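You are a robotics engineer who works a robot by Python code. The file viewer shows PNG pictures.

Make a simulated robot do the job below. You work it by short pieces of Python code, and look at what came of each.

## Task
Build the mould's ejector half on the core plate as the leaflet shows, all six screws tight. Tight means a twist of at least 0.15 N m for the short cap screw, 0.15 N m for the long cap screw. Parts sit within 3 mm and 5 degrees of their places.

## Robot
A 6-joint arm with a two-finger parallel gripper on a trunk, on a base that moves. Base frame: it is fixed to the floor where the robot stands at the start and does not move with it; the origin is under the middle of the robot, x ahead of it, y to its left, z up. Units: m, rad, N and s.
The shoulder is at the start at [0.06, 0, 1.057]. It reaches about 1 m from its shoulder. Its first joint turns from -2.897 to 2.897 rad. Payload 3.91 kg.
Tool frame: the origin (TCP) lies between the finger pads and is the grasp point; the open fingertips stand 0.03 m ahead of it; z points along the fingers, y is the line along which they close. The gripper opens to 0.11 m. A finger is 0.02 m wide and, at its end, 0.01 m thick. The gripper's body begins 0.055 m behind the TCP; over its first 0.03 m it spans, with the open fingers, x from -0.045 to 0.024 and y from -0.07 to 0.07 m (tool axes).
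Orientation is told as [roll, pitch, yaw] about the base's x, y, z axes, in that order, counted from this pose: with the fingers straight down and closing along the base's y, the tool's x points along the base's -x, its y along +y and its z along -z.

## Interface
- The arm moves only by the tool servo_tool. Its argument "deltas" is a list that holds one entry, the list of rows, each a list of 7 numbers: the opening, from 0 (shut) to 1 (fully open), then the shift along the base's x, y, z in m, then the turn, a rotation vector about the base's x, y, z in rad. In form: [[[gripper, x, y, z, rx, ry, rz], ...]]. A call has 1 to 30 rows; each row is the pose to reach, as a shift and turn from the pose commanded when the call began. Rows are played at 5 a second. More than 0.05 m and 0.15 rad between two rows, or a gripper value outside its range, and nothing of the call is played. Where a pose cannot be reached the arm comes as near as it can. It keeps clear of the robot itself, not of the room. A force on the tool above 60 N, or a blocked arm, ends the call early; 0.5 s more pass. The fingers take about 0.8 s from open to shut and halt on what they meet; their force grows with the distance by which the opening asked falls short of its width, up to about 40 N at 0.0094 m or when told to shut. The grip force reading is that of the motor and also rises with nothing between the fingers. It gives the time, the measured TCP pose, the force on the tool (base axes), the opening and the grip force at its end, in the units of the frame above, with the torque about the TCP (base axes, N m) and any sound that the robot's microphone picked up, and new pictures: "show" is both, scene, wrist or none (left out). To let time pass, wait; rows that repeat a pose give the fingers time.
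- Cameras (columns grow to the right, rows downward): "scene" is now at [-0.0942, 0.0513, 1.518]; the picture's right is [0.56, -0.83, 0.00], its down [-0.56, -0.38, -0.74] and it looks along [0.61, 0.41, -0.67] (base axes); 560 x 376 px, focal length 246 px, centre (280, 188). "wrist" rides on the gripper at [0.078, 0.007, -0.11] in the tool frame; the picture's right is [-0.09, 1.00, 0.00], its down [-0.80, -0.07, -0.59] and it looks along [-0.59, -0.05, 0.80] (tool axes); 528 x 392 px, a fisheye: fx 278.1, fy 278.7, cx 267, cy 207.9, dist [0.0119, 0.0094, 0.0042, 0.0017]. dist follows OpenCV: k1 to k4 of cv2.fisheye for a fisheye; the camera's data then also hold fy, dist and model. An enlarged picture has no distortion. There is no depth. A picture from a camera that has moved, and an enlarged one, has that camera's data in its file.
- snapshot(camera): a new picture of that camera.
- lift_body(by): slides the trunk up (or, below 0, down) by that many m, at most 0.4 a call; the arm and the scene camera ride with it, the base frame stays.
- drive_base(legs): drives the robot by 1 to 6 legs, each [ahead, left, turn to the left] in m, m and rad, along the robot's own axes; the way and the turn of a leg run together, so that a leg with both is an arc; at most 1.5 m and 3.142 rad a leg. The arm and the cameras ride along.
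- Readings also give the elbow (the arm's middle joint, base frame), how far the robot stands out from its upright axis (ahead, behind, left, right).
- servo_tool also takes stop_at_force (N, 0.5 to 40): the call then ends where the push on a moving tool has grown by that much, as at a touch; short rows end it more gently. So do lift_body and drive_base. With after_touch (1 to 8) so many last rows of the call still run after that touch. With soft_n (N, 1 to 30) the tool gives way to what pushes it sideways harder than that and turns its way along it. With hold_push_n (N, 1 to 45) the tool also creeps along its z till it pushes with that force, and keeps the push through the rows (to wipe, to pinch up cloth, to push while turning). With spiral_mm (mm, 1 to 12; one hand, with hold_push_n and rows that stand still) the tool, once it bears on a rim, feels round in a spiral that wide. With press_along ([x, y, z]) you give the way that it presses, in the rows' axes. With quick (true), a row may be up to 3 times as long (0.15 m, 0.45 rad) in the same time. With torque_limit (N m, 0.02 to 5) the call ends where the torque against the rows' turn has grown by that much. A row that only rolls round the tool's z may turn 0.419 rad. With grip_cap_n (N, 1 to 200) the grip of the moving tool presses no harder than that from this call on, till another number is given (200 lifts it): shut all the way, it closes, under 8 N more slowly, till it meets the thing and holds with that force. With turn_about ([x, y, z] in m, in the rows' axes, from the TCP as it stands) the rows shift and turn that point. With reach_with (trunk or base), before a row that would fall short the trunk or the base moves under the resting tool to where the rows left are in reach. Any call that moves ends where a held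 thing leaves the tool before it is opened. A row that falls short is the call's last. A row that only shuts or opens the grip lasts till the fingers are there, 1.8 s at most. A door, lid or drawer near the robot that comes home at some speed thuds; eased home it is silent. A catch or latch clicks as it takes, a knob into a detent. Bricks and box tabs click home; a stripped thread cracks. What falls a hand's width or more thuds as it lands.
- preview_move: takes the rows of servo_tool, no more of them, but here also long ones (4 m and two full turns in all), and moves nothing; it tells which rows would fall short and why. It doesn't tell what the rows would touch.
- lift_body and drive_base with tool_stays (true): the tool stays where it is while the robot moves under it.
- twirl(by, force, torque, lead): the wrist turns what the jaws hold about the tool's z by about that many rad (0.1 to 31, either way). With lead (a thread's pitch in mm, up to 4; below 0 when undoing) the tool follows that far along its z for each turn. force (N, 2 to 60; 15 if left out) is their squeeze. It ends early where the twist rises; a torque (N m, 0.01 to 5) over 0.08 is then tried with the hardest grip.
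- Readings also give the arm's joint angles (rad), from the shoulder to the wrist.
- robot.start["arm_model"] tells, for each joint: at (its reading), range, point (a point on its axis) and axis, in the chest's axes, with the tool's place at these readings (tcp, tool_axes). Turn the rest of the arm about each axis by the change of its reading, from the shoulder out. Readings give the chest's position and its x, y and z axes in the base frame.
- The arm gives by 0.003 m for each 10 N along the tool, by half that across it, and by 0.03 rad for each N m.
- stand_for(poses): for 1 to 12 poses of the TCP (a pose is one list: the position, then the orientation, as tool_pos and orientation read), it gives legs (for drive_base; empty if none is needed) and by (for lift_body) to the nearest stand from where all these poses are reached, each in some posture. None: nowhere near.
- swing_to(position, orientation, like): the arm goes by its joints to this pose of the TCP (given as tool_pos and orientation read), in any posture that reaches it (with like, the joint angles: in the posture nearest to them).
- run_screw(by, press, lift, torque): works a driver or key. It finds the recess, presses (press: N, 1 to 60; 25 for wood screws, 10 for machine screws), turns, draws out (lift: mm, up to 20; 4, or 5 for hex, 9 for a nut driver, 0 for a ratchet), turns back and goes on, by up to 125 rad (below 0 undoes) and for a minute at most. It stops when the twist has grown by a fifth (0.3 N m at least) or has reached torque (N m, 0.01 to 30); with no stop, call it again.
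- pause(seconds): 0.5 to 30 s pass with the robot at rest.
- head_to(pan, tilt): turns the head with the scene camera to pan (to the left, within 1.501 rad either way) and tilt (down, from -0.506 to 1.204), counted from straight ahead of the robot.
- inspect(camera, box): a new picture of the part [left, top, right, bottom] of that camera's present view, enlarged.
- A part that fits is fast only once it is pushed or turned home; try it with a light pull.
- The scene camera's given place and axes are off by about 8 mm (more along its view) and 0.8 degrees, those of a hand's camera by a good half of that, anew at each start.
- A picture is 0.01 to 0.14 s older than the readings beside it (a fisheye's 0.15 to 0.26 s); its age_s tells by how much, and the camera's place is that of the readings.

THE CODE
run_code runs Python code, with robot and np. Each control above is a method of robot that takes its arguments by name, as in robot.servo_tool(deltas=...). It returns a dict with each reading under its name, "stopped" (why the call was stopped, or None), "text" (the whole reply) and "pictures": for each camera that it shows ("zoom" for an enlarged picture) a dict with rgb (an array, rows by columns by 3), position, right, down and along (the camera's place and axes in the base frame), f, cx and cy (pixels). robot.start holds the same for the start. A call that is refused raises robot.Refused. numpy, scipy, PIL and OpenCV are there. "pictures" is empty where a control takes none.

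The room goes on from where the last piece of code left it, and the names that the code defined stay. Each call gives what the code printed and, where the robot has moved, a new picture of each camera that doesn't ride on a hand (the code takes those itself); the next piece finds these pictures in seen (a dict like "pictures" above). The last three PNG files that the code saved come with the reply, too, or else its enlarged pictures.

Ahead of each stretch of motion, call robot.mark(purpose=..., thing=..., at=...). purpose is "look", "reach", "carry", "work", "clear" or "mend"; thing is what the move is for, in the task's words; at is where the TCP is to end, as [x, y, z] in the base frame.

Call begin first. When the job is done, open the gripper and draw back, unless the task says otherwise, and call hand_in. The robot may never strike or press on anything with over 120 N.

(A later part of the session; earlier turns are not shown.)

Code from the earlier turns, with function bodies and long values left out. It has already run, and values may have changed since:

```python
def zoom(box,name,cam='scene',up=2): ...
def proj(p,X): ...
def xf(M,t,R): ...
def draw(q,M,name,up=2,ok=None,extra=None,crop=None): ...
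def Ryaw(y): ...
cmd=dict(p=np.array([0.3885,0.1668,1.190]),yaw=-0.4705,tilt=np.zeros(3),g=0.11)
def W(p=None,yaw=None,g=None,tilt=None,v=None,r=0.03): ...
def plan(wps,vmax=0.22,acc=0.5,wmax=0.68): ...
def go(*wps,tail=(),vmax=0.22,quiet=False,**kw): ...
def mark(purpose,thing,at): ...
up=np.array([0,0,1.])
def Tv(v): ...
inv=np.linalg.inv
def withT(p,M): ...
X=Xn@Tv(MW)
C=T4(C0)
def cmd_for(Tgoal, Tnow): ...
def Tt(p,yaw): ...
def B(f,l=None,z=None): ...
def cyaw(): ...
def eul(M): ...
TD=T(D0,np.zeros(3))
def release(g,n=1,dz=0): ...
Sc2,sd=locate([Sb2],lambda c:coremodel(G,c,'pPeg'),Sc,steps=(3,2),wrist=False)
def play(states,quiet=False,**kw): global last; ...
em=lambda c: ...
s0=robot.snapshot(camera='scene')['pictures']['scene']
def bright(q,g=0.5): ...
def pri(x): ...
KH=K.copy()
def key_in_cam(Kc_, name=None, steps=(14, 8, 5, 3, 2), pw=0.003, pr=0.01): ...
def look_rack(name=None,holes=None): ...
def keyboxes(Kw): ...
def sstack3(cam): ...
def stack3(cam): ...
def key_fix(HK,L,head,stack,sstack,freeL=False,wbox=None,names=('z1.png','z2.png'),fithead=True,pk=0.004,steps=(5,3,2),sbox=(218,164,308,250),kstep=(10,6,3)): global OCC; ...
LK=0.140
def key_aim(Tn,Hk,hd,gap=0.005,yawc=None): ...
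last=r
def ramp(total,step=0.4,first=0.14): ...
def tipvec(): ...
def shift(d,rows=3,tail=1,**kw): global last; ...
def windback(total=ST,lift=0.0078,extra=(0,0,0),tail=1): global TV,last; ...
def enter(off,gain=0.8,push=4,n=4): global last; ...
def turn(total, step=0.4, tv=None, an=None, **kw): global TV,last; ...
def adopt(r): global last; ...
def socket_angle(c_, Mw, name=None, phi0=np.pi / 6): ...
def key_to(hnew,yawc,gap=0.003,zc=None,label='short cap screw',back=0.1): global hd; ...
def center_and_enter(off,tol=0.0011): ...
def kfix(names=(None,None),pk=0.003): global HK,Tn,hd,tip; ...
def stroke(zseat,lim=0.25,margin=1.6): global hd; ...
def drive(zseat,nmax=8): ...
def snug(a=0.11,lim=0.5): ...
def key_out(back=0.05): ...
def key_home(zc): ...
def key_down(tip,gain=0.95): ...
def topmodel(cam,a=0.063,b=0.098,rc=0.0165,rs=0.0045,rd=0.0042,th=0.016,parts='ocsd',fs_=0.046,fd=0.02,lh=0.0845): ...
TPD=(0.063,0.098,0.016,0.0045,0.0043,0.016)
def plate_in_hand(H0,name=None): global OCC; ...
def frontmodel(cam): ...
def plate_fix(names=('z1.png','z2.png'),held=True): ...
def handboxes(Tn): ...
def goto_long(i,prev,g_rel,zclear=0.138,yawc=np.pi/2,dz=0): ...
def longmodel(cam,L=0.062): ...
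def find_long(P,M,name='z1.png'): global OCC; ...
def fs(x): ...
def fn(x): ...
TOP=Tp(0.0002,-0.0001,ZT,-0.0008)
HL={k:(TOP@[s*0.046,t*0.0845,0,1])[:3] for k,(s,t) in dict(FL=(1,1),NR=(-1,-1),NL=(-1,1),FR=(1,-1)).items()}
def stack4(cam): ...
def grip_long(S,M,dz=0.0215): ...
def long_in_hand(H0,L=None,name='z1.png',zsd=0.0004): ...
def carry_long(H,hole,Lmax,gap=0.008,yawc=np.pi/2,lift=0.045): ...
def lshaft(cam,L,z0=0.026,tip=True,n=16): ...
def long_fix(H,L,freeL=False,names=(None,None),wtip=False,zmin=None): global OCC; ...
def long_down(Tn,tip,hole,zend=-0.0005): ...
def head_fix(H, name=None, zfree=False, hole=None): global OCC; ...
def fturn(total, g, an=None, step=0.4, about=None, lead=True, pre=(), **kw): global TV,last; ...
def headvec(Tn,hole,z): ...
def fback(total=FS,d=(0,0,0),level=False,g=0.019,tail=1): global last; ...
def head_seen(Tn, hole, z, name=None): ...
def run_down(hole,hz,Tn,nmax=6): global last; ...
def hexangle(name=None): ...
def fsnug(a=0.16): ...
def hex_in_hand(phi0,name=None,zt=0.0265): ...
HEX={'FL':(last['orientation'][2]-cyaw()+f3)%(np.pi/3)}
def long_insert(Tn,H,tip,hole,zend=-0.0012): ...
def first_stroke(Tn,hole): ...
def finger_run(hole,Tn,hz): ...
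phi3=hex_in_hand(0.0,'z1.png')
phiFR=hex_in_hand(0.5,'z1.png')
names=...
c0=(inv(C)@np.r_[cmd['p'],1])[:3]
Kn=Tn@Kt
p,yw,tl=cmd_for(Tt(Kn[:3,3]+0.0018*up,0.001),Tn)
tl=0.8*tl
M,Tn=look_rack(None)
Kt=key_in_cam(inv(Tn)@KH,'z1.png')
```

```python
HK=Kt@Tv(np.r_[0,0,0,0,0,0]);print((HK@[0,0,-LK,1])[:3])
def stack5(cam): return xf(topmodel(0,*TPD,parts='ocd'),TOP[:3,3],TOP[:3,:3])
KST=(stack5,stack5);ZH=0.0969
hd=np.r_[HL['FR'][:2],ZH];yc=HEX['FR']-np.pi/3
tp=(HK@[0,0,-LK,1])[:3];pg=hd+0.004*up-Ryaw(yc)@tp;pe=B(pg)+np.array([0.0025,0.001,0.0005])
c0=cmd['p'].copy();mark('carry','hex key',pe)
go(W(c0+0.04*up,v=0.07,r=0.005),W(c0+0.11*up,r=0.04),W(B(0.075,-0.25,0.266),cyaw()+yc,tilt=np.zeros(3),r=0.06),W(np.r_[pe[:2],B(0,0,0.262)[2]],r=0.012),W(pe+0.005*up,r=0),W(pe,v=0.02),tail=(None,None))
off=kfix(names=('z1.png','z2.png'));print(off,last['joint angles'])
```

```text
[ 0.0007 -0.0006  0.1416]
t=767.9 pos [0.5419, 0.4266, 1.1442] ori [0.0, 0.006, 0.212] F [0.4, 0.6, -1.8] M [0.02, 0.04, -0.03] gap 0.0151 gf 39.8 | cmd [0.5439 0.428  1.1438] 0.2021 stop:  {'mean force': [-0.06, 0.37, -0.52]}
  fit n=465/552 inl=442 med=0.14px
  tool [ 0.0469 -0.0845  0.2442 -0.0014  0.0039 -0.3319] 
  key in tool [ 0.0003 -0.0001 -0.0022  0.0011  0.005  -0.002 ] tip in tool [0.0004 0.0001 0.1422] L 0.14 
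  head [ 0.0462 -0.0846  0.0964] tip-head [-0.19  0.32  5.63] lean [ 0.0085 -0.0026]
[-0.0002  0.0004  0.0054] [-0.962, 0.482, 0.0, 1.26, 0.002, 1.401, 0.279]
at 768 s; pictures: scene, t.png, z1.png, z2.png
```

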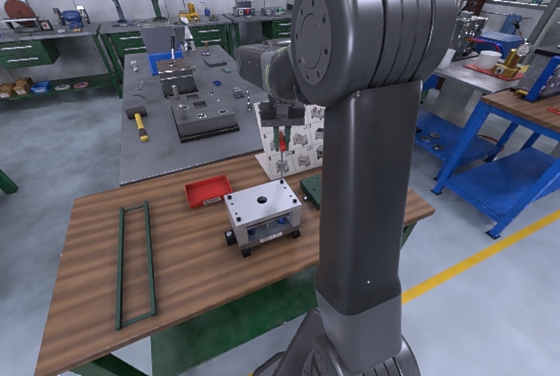

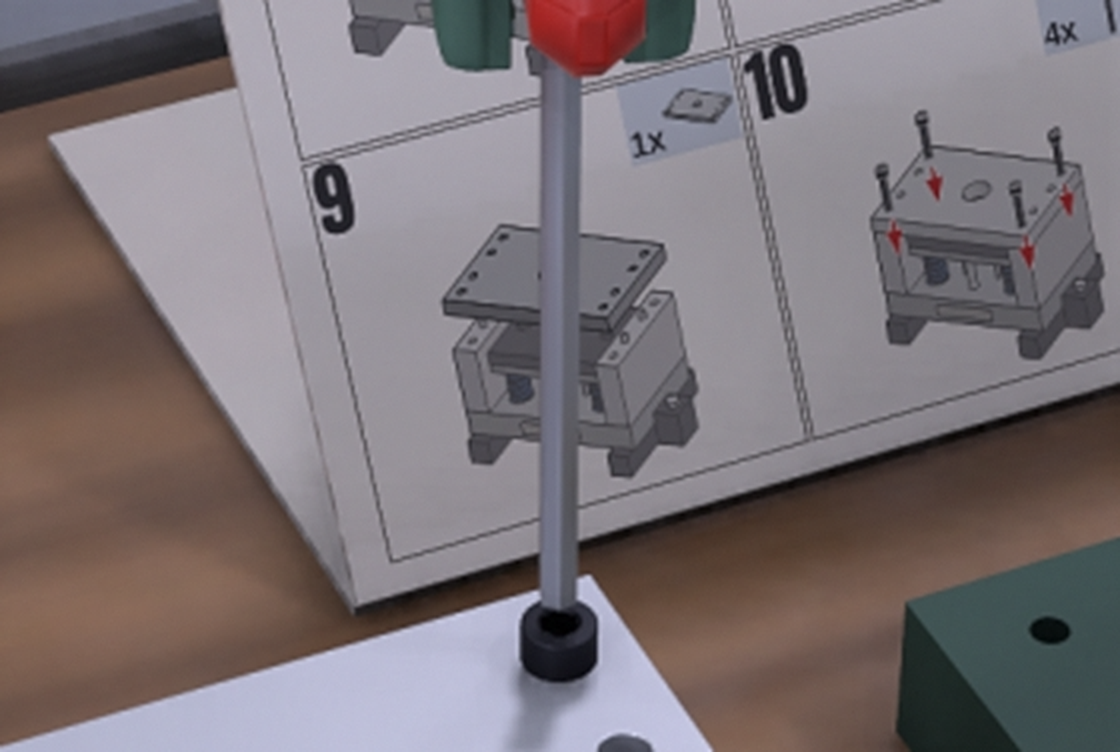

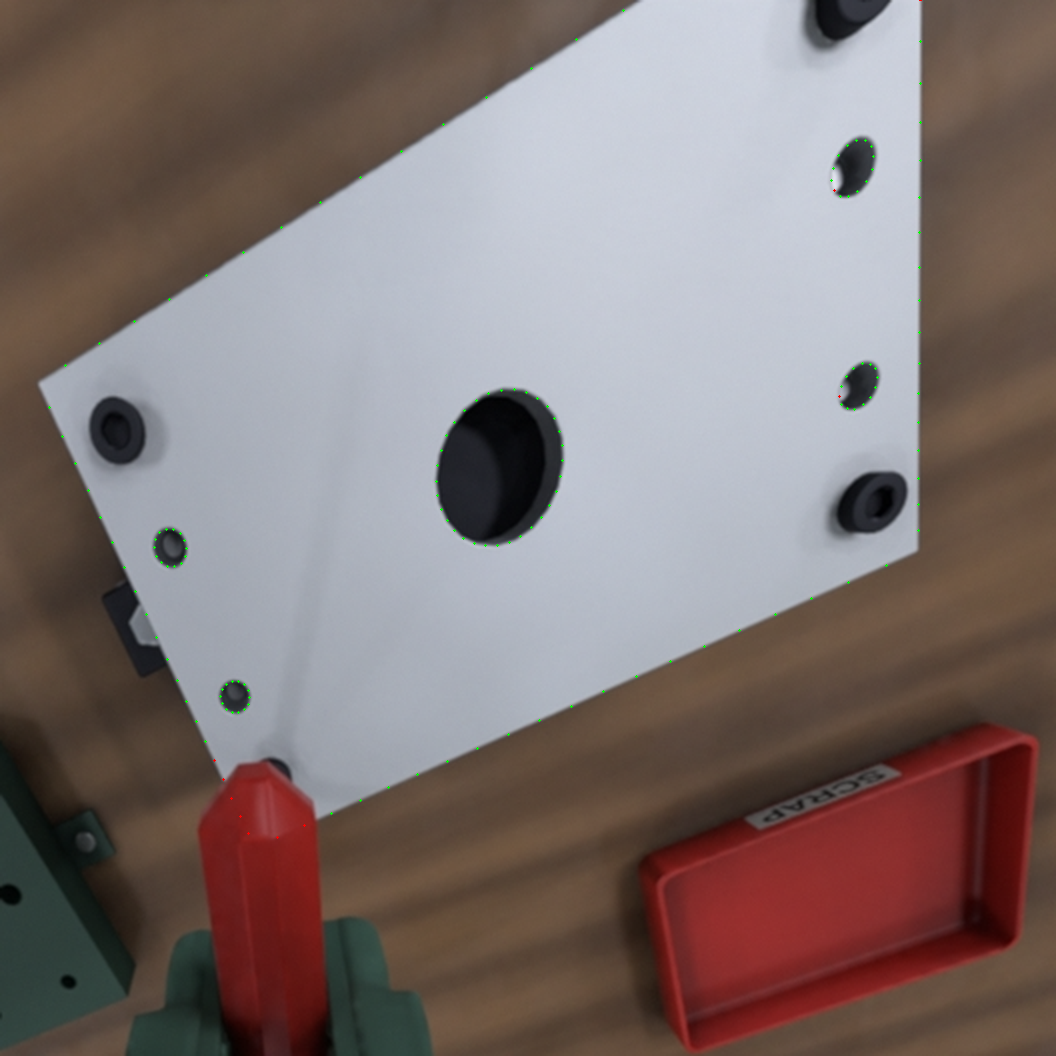

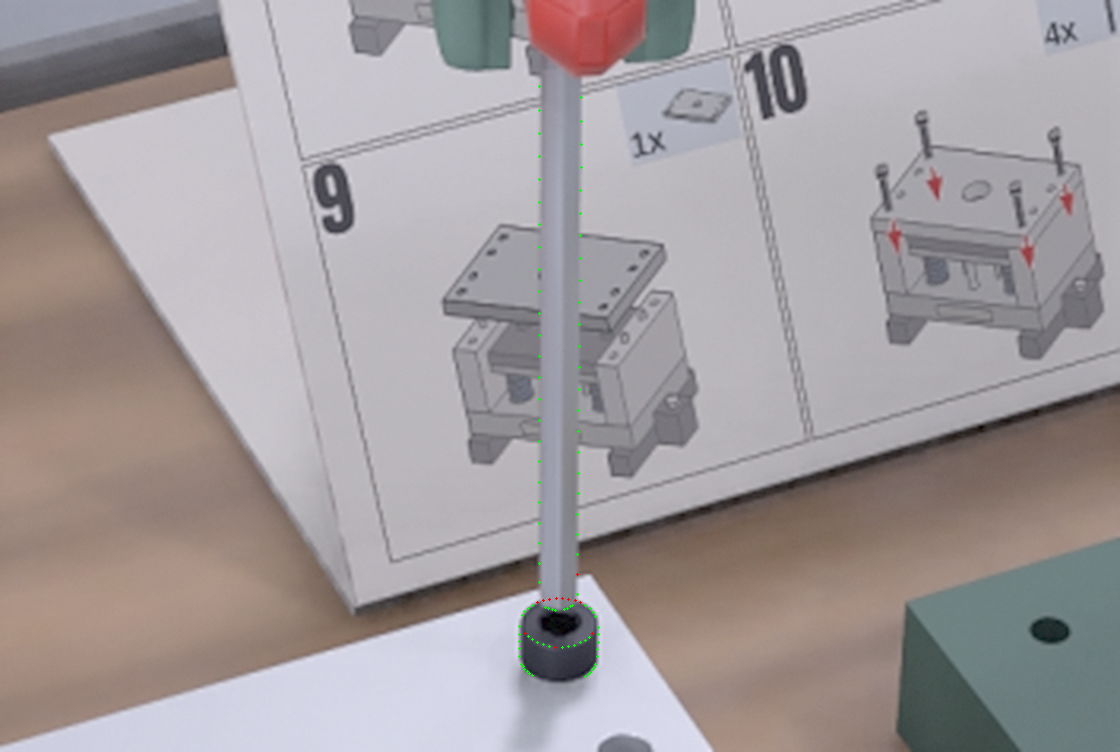

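```python
h2,phiNR=socket_angle(np.r_[HL['NR'][:2],0.0967],Tn@X,'z1.png',phi0=0.92)
mark('work','long cap screw',cmd['p']-0.010*up)
off=center_and_enter(off);print(off)
uv=proj(withT(s0,Sc2),hd);St=zoom([uv[0]-8,uv[1]-9,uv[0]+8,uv[1]+7],'t.png');draw(bright(St,0.5),None,'z3.png')
```

```text
fit n=50/50 inl=41 med=0.60px
  socket [-0.0465 -0.0846  0.0972] angle 1.011
t=769.6 pos [0.5417, 0.4264, 1.135] ori [-0.001, 0.006, 0.212] F [-0.4, -0.7, 2.3] M [0.0, 0.02, 0.0] gap 0.0151 gf 40.1 | cmd [0.5441 0.4279 1.135 ] 0.2021 stop:  {'mean force': [-0.05, -0.07, -0.16]}
  fit n=463/552 inl=441 med=0.16px
  tool [ 0.0466 -0.0848  0.2354 -0.0027  0.0059 -0.3313] 
  key in tool [ 0.0003 -0.0001 -0.0021  0.0021  0.004  -0.0015] tip in tool [0.0003 0.0002 0.1421] L 0.14 
  head [ 0.0461 -0.0848  0.0964] tip-head [-0.63  0.22 -3.18] lean [ 0.0095 -0.0027]
[-0.0007  0.0001 -0.0033]
at 770 s; pictures: scene, z1.png, t.png, z3.png
```

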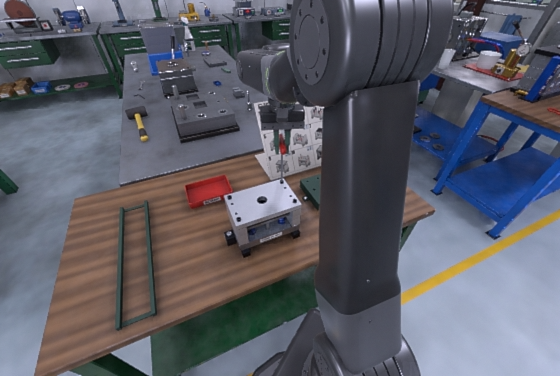

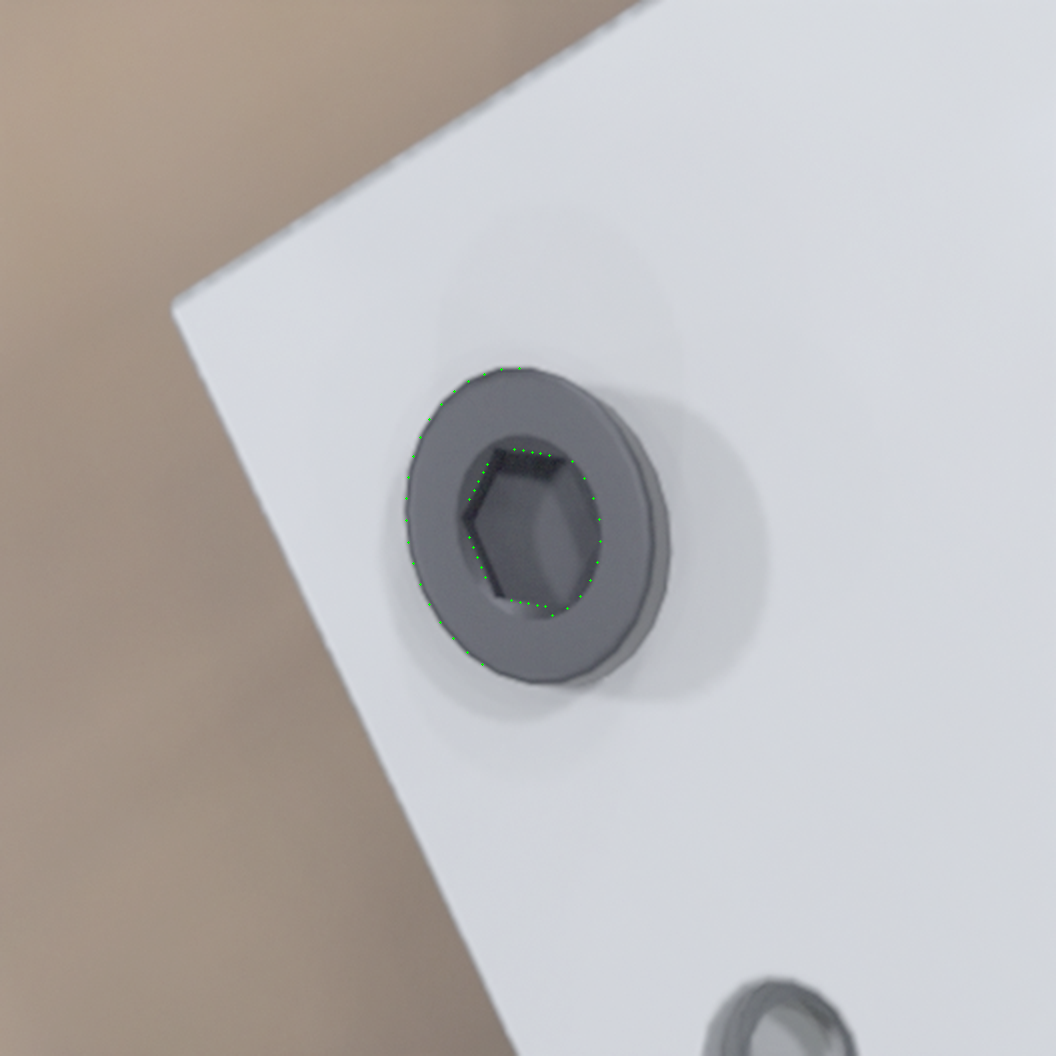

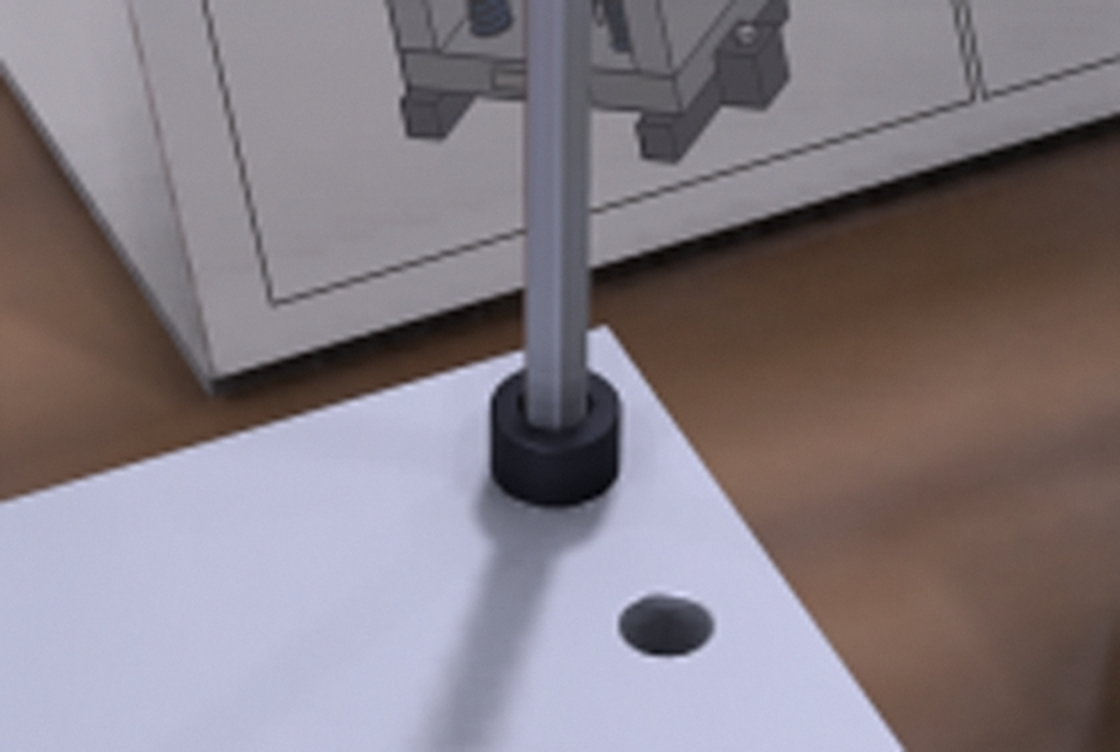

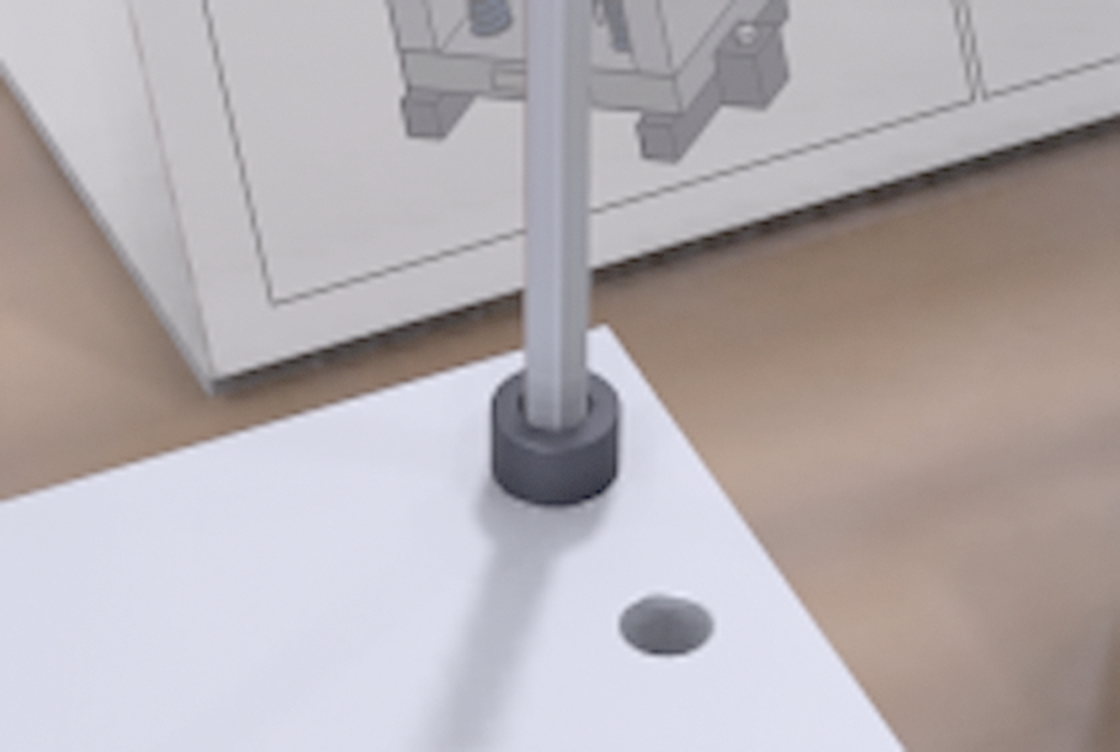

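```python
HEX['NR']=phiNR
r=turn(0.45,an=np.r_[np.arange(1,8)*0.45/7,0.45],hold_push_n=6,torque_limit=0.5)
print(r['moment'],r['contact_force'])
```

```text
t=772.9 pos [0.5413, 0.4262, 1.135] ori [-0.001, 0.002, -0.23] F [-0.8, 0.7, 6.3] M [0.06, -0.02, 0.24] gap 0.0151 gf 39.9 | cmd [0.5442 0.4273 1.135 ] -0.2479 stop:  {}
   j6 0.724 turned 0.45 
[0.06, -0.02, 0.24] [-0.8, 0.7, 6.3]
at 773 s; pictures: scene
```

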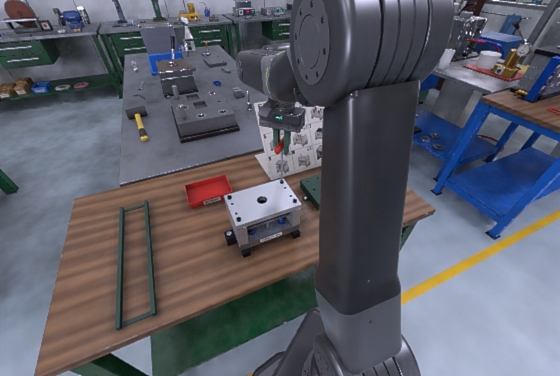

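```python
r=turn(0.3,an=np.r_[np.arange(1,6)*0.3/5,0.3],tv=TV,hold_push_n=6,torque_limit=0.3)
print(r['moment'],r['contact_force']);off=kfix()
```

```text
t=774.3 pos [0.5412, 0.4261, 1.135] ori [-0.002, 0.0, -0.525] F [-1.0, 0.1, 5.9] M [0.0, -0.02, 0.41] gap 0.0151 gf 39.9 | cmd [0.544  0.4269 1.135 ] -0.5479 stop:  {}
   j6 1.019 turned 0.3 
[0.0, -0.02, 0.41] [-1.0, 0.1, 5.9]
  fit n=411/552 inl=390 med=0.15px
  tool [ 0.0463 -0.0845  0.2346 -0.0062  0.002  -1.0533] 
  key in tool [ 0.0002 -0.     -0.0019  0.0041  0.0014  0.0039] tip in tool [-0.      0.0005  0.1419] L 0.14 
  head [ 0.0462 -0.0845  0.0963] tip-head [-0.29  0.12 -3.58] lean [ 0.0035 -0.0019]
at 774 s; pictures: scene, t.png
```

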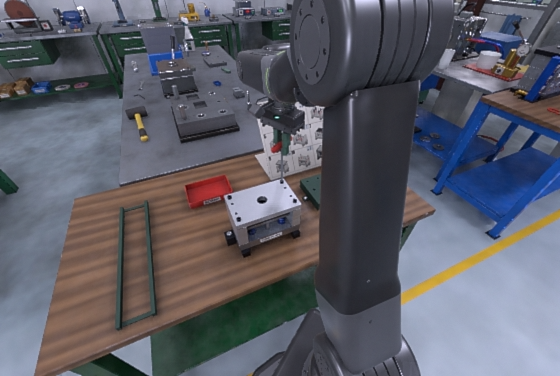

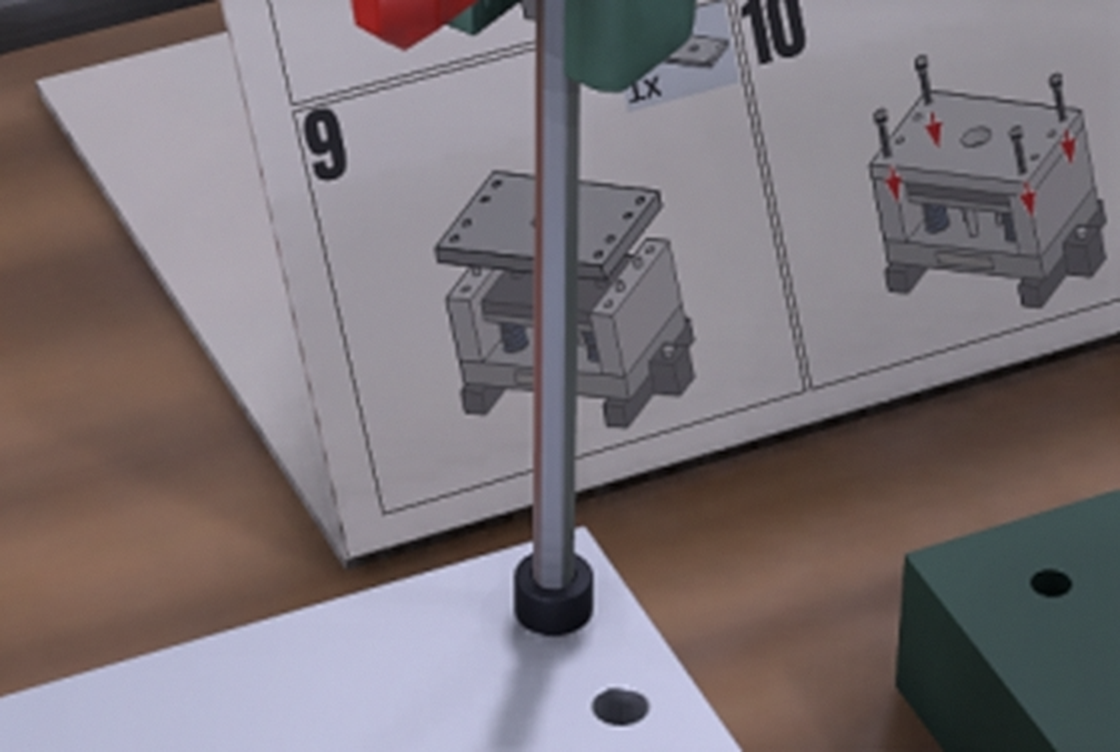

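```python
TQ={'FR':0.41}
def key_next(name,yawc,gap=0.0035,back=0.08):
    global hd
    hnew=np.r_[HL[name][:2],0.0966];tp=(HK@[0,0,-LK,1])[:3];pg=hnew+gap*up-Ryaw(yawc)@tp
    c0=cmd['p'].copy();pe=c0+C[:3,:3]@(pg-Tn[:3,3]);pe[2]=B(pg)[2]-0.0003;zc=pe[2]+0.011
    mark('reach','long cap screw',pe)
    pre_=[np.r_[c0,cmd['yaw']+back*0.7,cmd['tilt'],0.0],np.r_[c0+0.003*up,cmd['yaw']+back,cmd['tilt'],0.0],np.r_[c0+0.010*up,cmd['yaw']+back,cmd['tilt'],0.0]]
    keep=dict(cmd);cmd.update(p=pre_[-1][:3].copy(),yaw=float(pre_[-1][3]))
    st=plan([W(np.r_[c0[:2],zc],r=0.006),W(np.r_[pe[:2],zc],cyaw()+yawc-0.010,tilt=np.zeros(3),r=0.005),W(pe,v=0.025)],0.22)
    cmd.update(keep);r=play(pre_+st+[st[-1]]*2);hd=hnew.copy();print('   j6',r['joint angles'][-1]);return r
r=key_next('NL',HEX['NL']-np.pi/3)
off=kfix(names=('z1.png','z2.png'));print(off)
```

```text
t=778.2 pos [0.3767, 0.5228, 1.1401] ori [-0.007, 0.006, 0.085] F [-0.8, 0.5, 1.5] M [0.11, 0.06, 0.03] gap 0.0151 gf 39.9 | cmd [0.3782 0.5237 1.1427] 0.0805 stop:  {'mean force': [0.15, -0.14, -0.75]}
   j6 0.805
  fit n=379/552 inl=367 med=0.11px
  tool [-0.0453  0.0836  0.2393 -0.0057  0.0095 -0.4587] 
  key in tool [ 0.0003 -0.0001 -0.002   0.001  -0.0033  0.0028] tip in tool [-0.0008  0.0001  0.1419] L 0.14 
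  head [-0.0457  0.0845  0.096 ] tip-head [-0.45 -1.29  1.36] lean [0.0076 0.0015]
[-0.0005 -0.0012  0.0011]
at 778 s; pictures: scene, t.png, z1.png, z2.png
```

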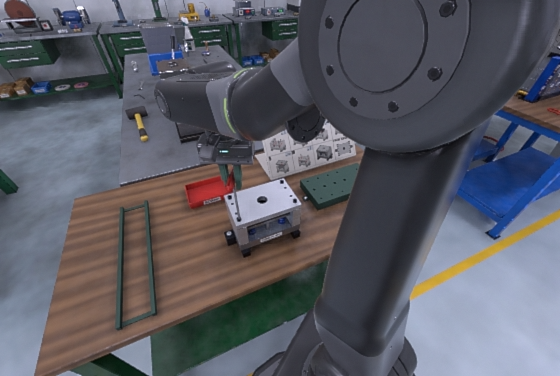

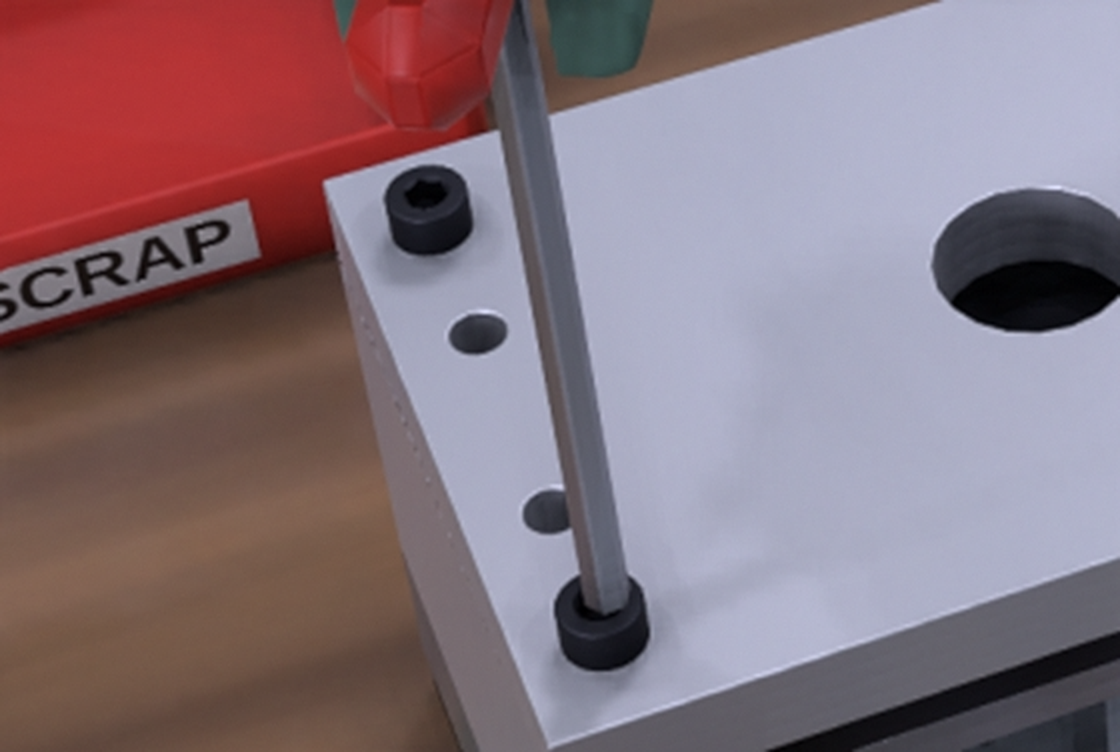

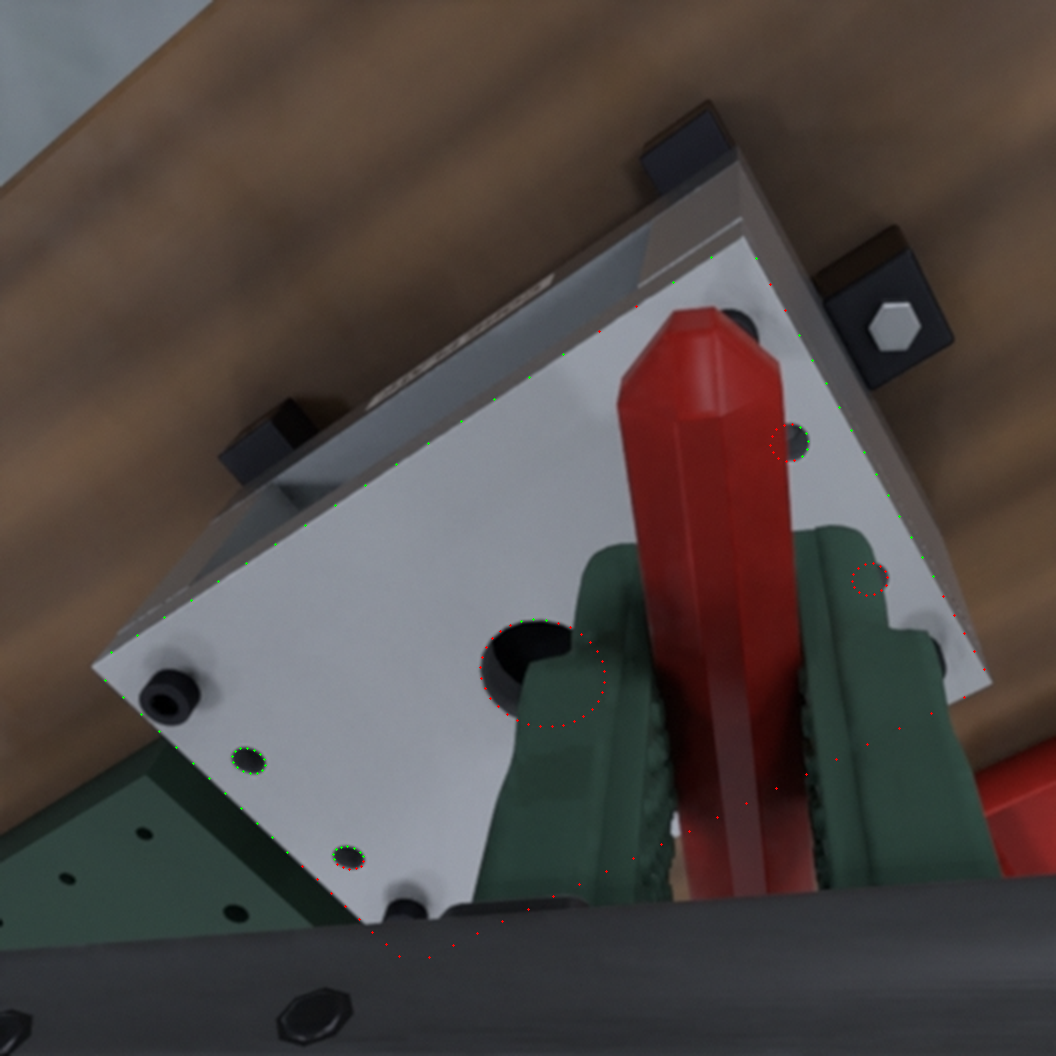

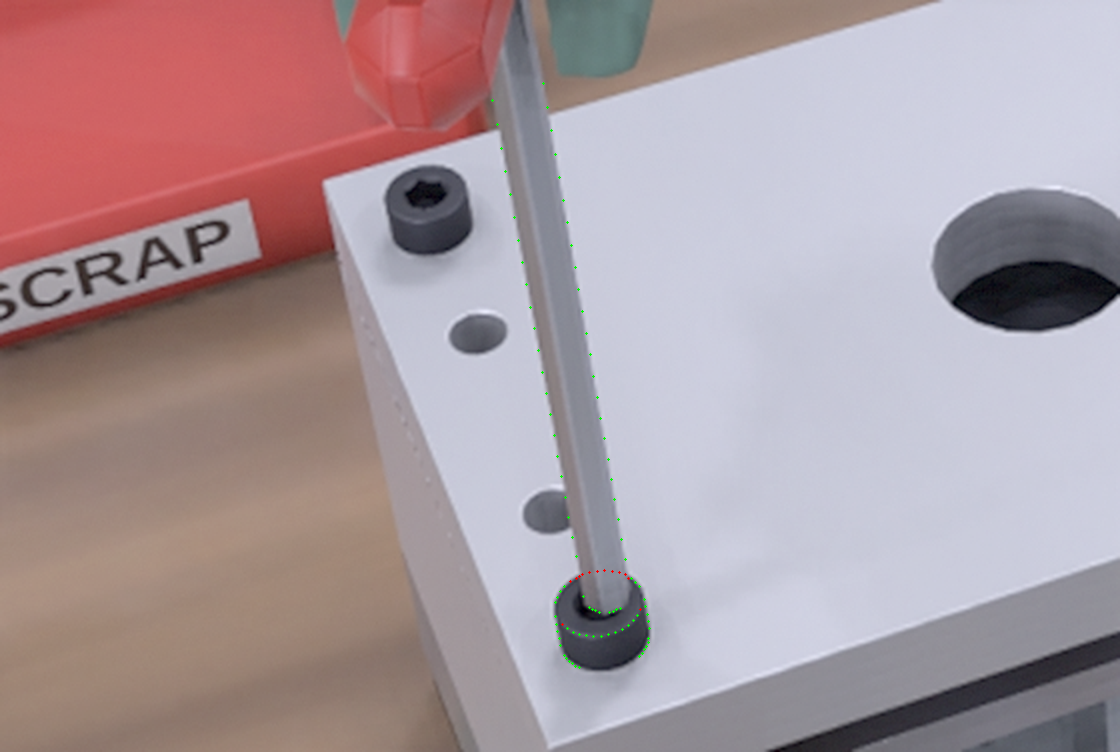

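```python
mark('work','long cap screw',cmd['p']-0.007*up)
off=center_and_enter(off);print(off)
if off[2]<-0.0024:
    r=turn(0.5,an=np.r_[np.arange(1,9)*0.5/8,0.5],hold_push_n=6,torque_limit=0.5);print(r['moment'],r['contact_force'])
uv=proj(withT(s0,Sc2),hd);St=zoom([uv[0]-8,uv[1]-9,uv[0]+8,uv[1]+7],'t.png')
```

```text
t=779.1 pos [0.3766, 0.5243, 1.1417] ori [-0.008, 0.006, 0.085] F [0.1, -0.1, -1.6] M [0.0, -0.02, 0.03] gap 0.0151 gf 40.1 | cmd [0.378  0.5248 1.1437] 0.0805 stop:  {'mean force': [0.04, -0.6, -0.8]}
  fit n=383/552 inl=374 med=0.11px
  tool [-0.0443  0.0842  0.2404 -0.0095  0.0063 -0.4594] 
  key in tool [ 0.0003 -0.     -0.0021  0.0033 -0.002   0.0037] tip in tool [-0.0006  0.0004  0.1421] L 0.14 
  head [-0.0458  0.0845  0.0958] tip-head [ 0.79 -1.    2.49] lean [0.0066 0.0036]
t=780.1 pos [0.3761, 0.525, 1.1423] ori [-0.008, 0.006, 0.085] F [0.3, 0.0, -0.9] M [-0.01, -0.01, 0.05] gap 0.0151 gf 39.9 | cmd [0.3771 0.5252 1.1437] 0.0805 stop:  {'mean force': [-0.08, 0.34, -0.58]}
  fit n=371/552 inl=362 med=0.11px
  tool [-0.0449  0.0849  0.24   -0.0097  0.0071 -0.4595] 
  key in tool [ 0.0003 -0.     -0.0021  0.0044 -0.0027  0.0036] tip in tool [-0.0007  0.0006  0.1421] L 0.14 
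  head [-0.0458  0.0845  0.0957] tip-head [ 0.22 -0.19  2.12] lean [0.0063 0.0029]
t=781.4 pos [0.3759, 0.5246, 1.135] ori [-0.009, 0.006, 0.082] F [-0.6, -0.3, 2.2] M [-0.03, 0.0, -0.02] gap 0.0151 gf 39.7 | cmd [0.3769 0.5252 1.135 ] 0.0805 stop:  {'mean force': [-0.04, -0.04, -0.27]}
  fit n=357/552 inl=343 med=0.12px
  tool [-0.0451  0.0851  0.2344 -0.0101  0.0067 -0.4599] 
  key in tool [ 0.0003 -0.0001 -0.0023  0.0044  0.0004  0.0034] tip in tool [-0.0003  0.0006  0.1423] L 0.14 
  head [-0.0458  0.0846  0.0958] tip-head [-0.31  0.05 -3.69] lean [0.0089 0.002 ]
[-0.0003  0.0001 -0.0037]
t=785.0 pos [0.3741, 0.523, 1.1348] ori [-0.002, 0.0, -0.394] F [-2.1, -0.7, 6.4] M [0.02, -0.05, 0.44] gap 0.0151 gf 39.7 | cmd [0.3772 0.5251 1.1348] -0.4195 stop:  {}
   j6 1.288 turned 0.5 
[0.02, -0.05, 0.44] [-2.1, -0.7, 6.4]
at 785 s; pictures: scene, t.png
```

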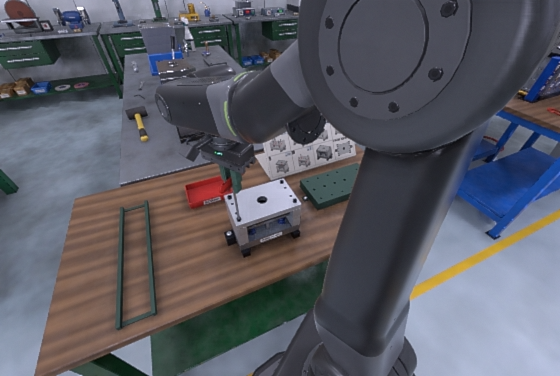

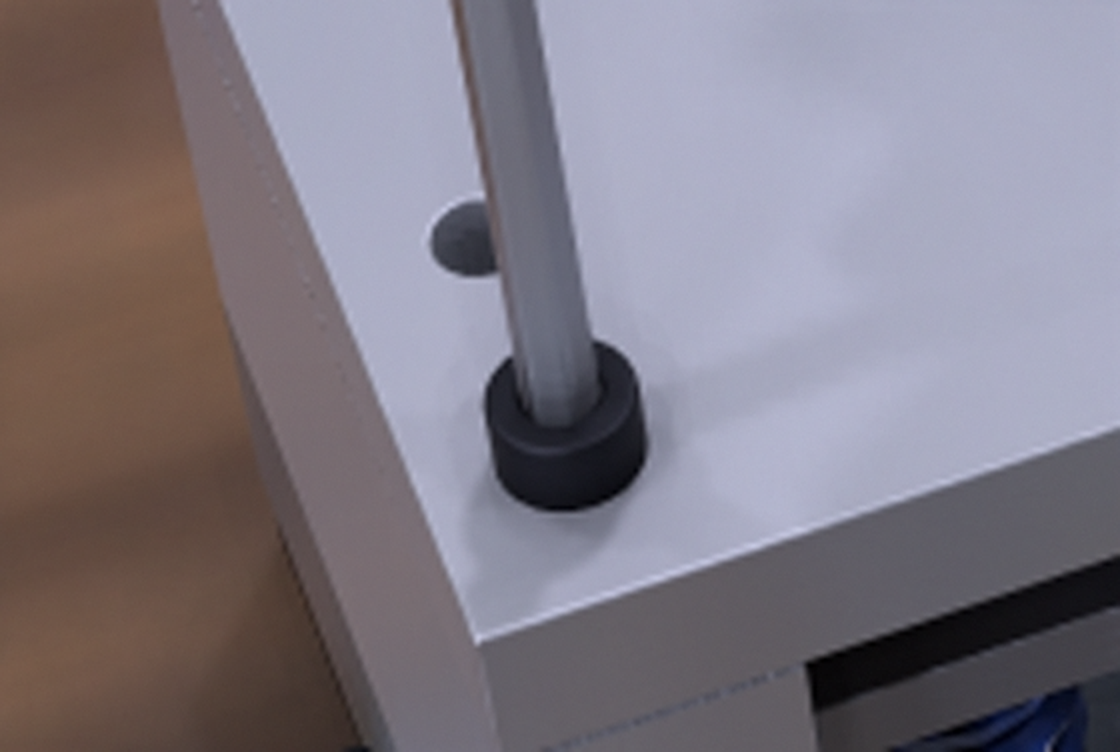

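```python
TQ['NL']=0.44
off=kfix()
r=key_next('FL',HEX['FL']-np.pi/3,gap=0.0045)
off=kfix(names=(None,'z2.png'));print(off)
```

```text
fit n=362/552 inl=351 med=0.16px
  tool [-0.0465  0.0848  0.2348 -0.0034  0.0011 -0.9352] 
  key in tool [ 0.0004 -0.0001 -0.0025  0.0039  0.001   0.0062] tip in tool [-0.0003  0.0005  0.1425] L 0.14 
  head [-0.0458  0.0845  0.0957] tip-head [-0.66  0.14 -3.46] lean [ 0.0009 -0.002 ]
t=788.5 pos [0.4556, 0.5703, 1.1429] ori [-0.007, 0.009, 0.535] F [0.0, -0.3, -0.5] M [0.01, -0.02, 0.01] gap 0.0151 gf 39.9 | cmd [0.4565 0.5719 1.1437] 0.5312 stop:  {'mean force': [-0.34, -0.08, -0.66]}
   j6 0.293
  fit n=470/552 inl=444 med=0.16px
  tool [ 0.0476  0.0825  0.241  -0.0046  0.0105 -0.0084] 
  key in tool [ 0.0003 -0.0001 -0.0021  0.0037 -0.002   0.005 ] tip in tool [-0.0005  0.0004  0.1421] L 0.14 
  head [0.0463 0.0847 0.0962] tip-head [ 0.32 -2.33  2.73] lean [0.0085 0.0008]
[ 0.0003 -0.0021  0.0025]
at 789 s; pictures: scene, t.png, z2.png
```

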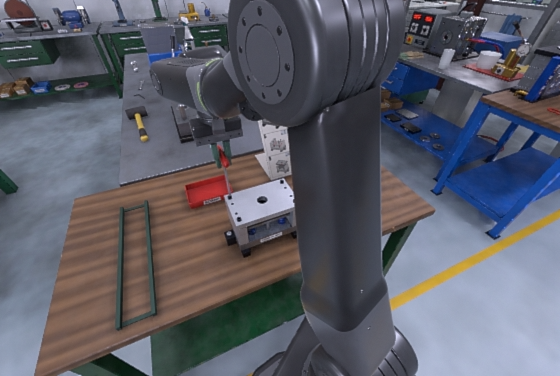

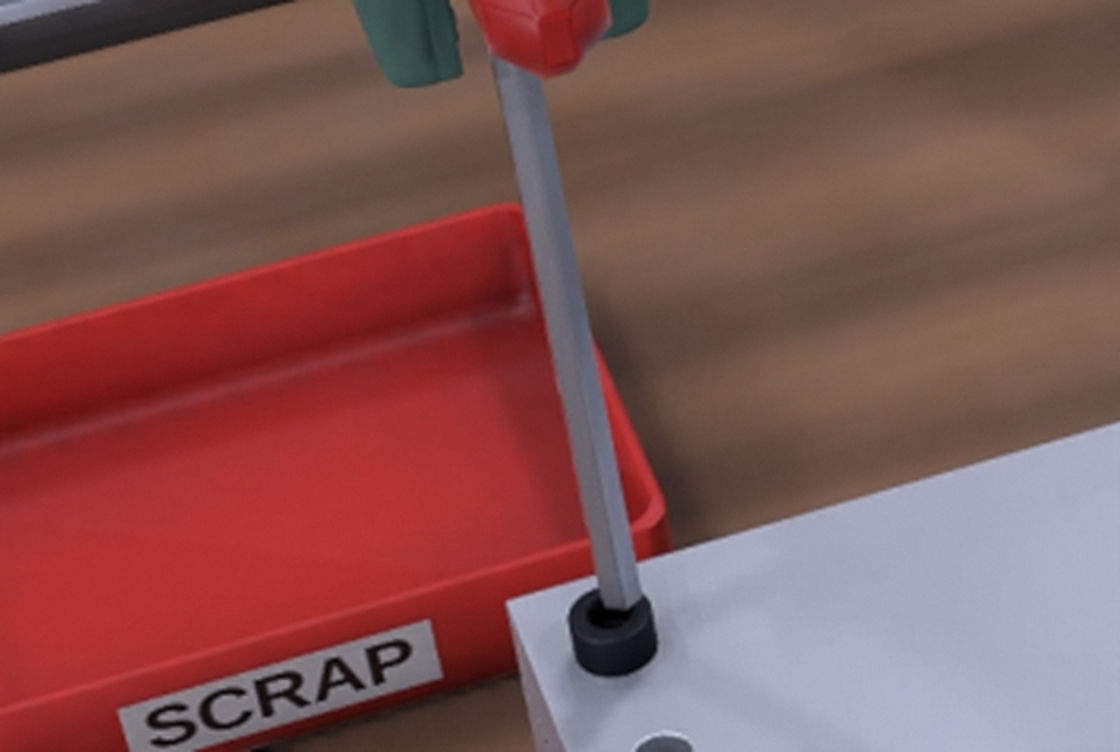

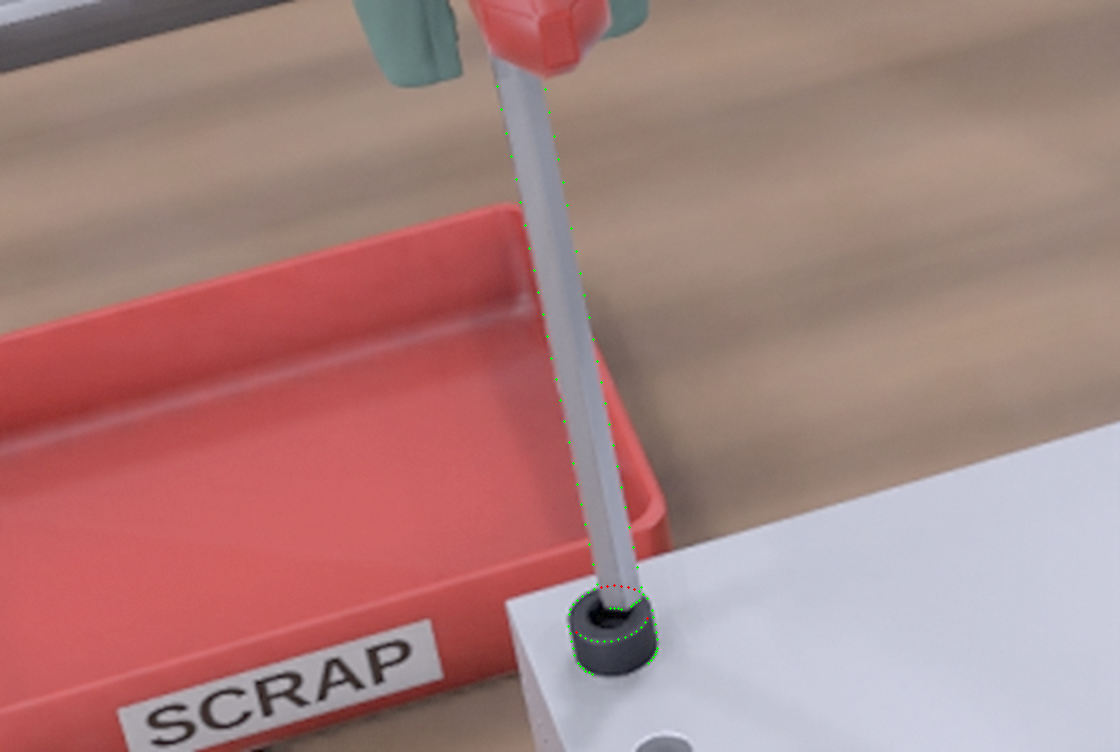

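```python
mark('work','long cap screw',cmd['p']-0.007*up)
off=center_and_enter(off);print(off)
if off[2]<-0.0024:
    r=turn(0.4,an=np.r_[np.arange(1,8)*0.4/7,0.4],hold_push_n=6,torque_limit=0.5);print(r['moment'],r['contact_force'])
uv=proj(withT(s0,Sc2),hd);St=zoom([uv[0]-8,uv[1]-9,uv[0]+8,uv[1]+7],'t.png')
```

```text
t=789.4 pos [0.4539, 0.5712, 1.1418] ori [-0.007, 0.009, 0.535] F [-1.0, 0.1, -0.8] M [0.0, 0.03, 0.01] gap 0.0151 gf 39.8 | cmd [0.4553 0.5733 1.1437] 0.5312 stop:  {'mean force': [0.21, -0.24, -0.38]}
  fit n=466/552 inl=444 med=0.18px
  tool [ 0.0466  0.0848  0.2415 -0.0059  0.0102 -0.0083] 
  key in tool [ 0.0003 -0.0001 -0.0022  0.004  -0.0005  0.0053] tip in tool [-0.0003  0.0005  0.1422] L 0.14 
  head [0.0463 0.0847 0.0959] tip-head [-0.8  -0.31  3.44] lean [0.0097 0.0019]
t=790.8 pos [0.4553, 0.572, 1.1361] ori [-0.007, 0.01, 0.537] F [-1.4, -0.1, 2.8] M [-0.04, 0.14, 0.0] gap 0.0151 gf 39.5 | cmd [0.4557 0.5736 1.1361] 0.5312 stop:  {'mean force': [-0.44, 0.13, 0.08]}
  fit n=459/552 inl=436 med=0.18px
  tool [ 0.0473  0.0847  0.2353 -0.0041  0.0131 -0.0086] 
  key in tool [ 0.0003 -0.     -0.0021  0.0039  0.0006  0.0051] tip in tool [-0.0002  0.0005  0.1422] L 0.14 
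  head [0.0463 0.0846 0.0962] tip-head [-0.66 -0.01 -3.09] lean [0.0137 0.    ]
[-0.0006  0.0001 -0.0031]
t=793.1 pos [0.4553, 0.5717, 1.1361] ori [-0.004, 0.01, 0.265] F [-0.4, -0.1, -1.4] M [-0.01, 0.08, 0.04] gap 0.0151 gf 40.0 | cmd [0.4559 0.5734 1.1361] 0.2642 stop: stopped in row 6: the torque grew by the amount asked; the commanded p {}
   j6 0.562 turned 0.267 stopped in row 6: the torque grew by the amount asked; the commanded pose is now the measured one
[-0.01, 0.08, 0.04] [-0.4, -0.1, -1.4]
at 793 s; pictures: scene, t.png
```

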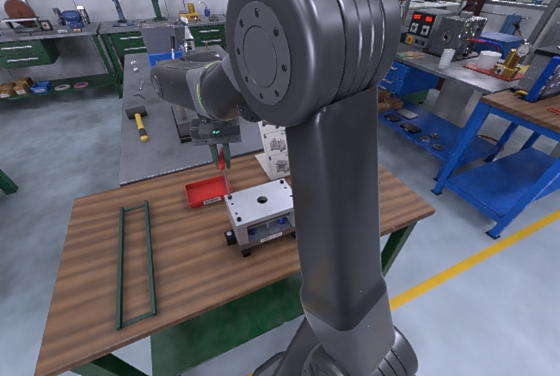

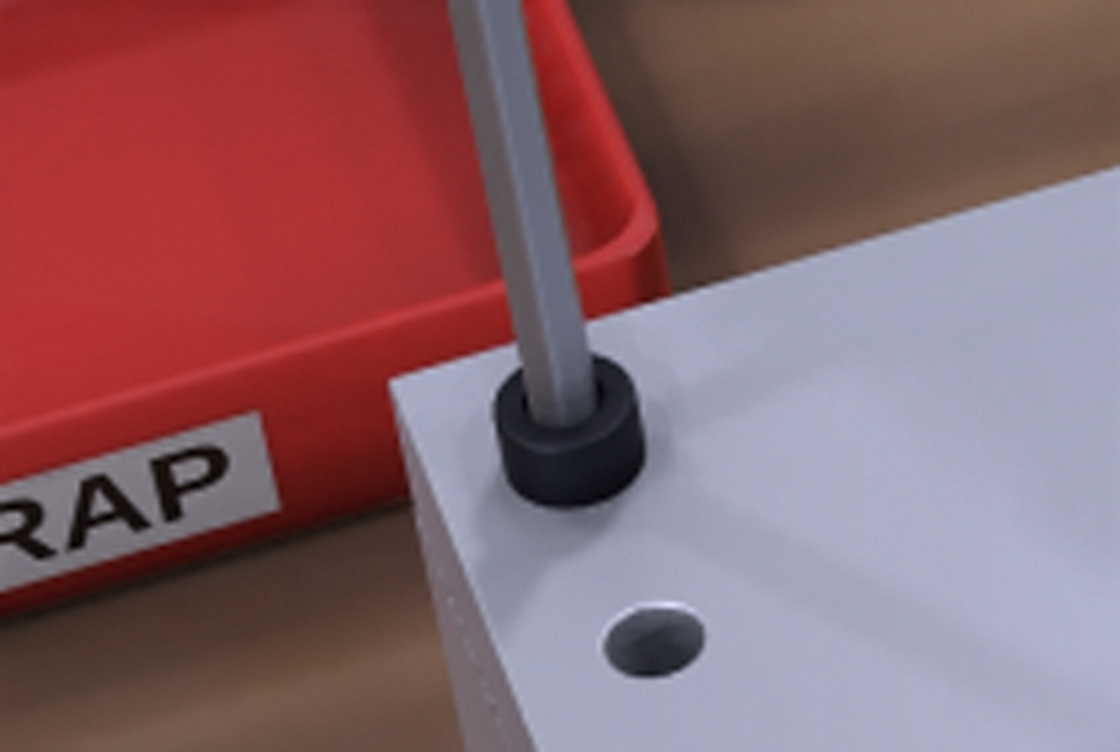

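```python
TQ['FL']=0.5
adopt(r);off=kfix()
r=key_next('NR',HEX['NR']-np.pi/3,gap=0.0045,back=0.03)
off=kfix(names=(None,'z2.png'));print(off)
```

```text
fit n=461/552 inl=436 med=0.15px
  tool [ 0.0475  0.0846  0.2346 -0.0059  0.0136 -0.2802] 
  key in tool [ 0.0003 -0.     -0.0021  0.0049 -0.0001  0.0077] tip in tool [-0.0003  0.0007  0.1421] L 0.14 
  head [0.0463 0.0847 0.096 ] tip-head [-0.47  0.17 -3.41] lean [ 0.0132 -0.0028]
t=796.7 pos [0.464, 0.377, 1.1436] ori [0.003, -0.006, 0.498] F [-0.4, -0.1, -1.7] M [0.01, -0.01, -0.02] gap 0.0151 gf 39.8 | cmd [0.463  0.3781 1.1437] 0.4977 stop:  {'mean force': [0.03, 0.17, -0.67]}
   j6 -0.021
  fit n=427/552 inl=418 med=0.14px
  tool [-0.0474 -0.0862  0.2422 -0.0031 -0.0052 -0.0475] 
  key in tool [ 0.0002  0.     -0.0021  0.0079  0.0004  0.0081] tip in tool [-0.0002  0.0011  0.1421] L 0.14 
  head [-0.046  -0.0847  0.096 ] tip-head [-0.53 -0.94  4.11] lean [-0.005  -0.0046]
[-0.0006 -0.001   0.0038]
at 797 s; pictures: scene, t.png, z2.png
```

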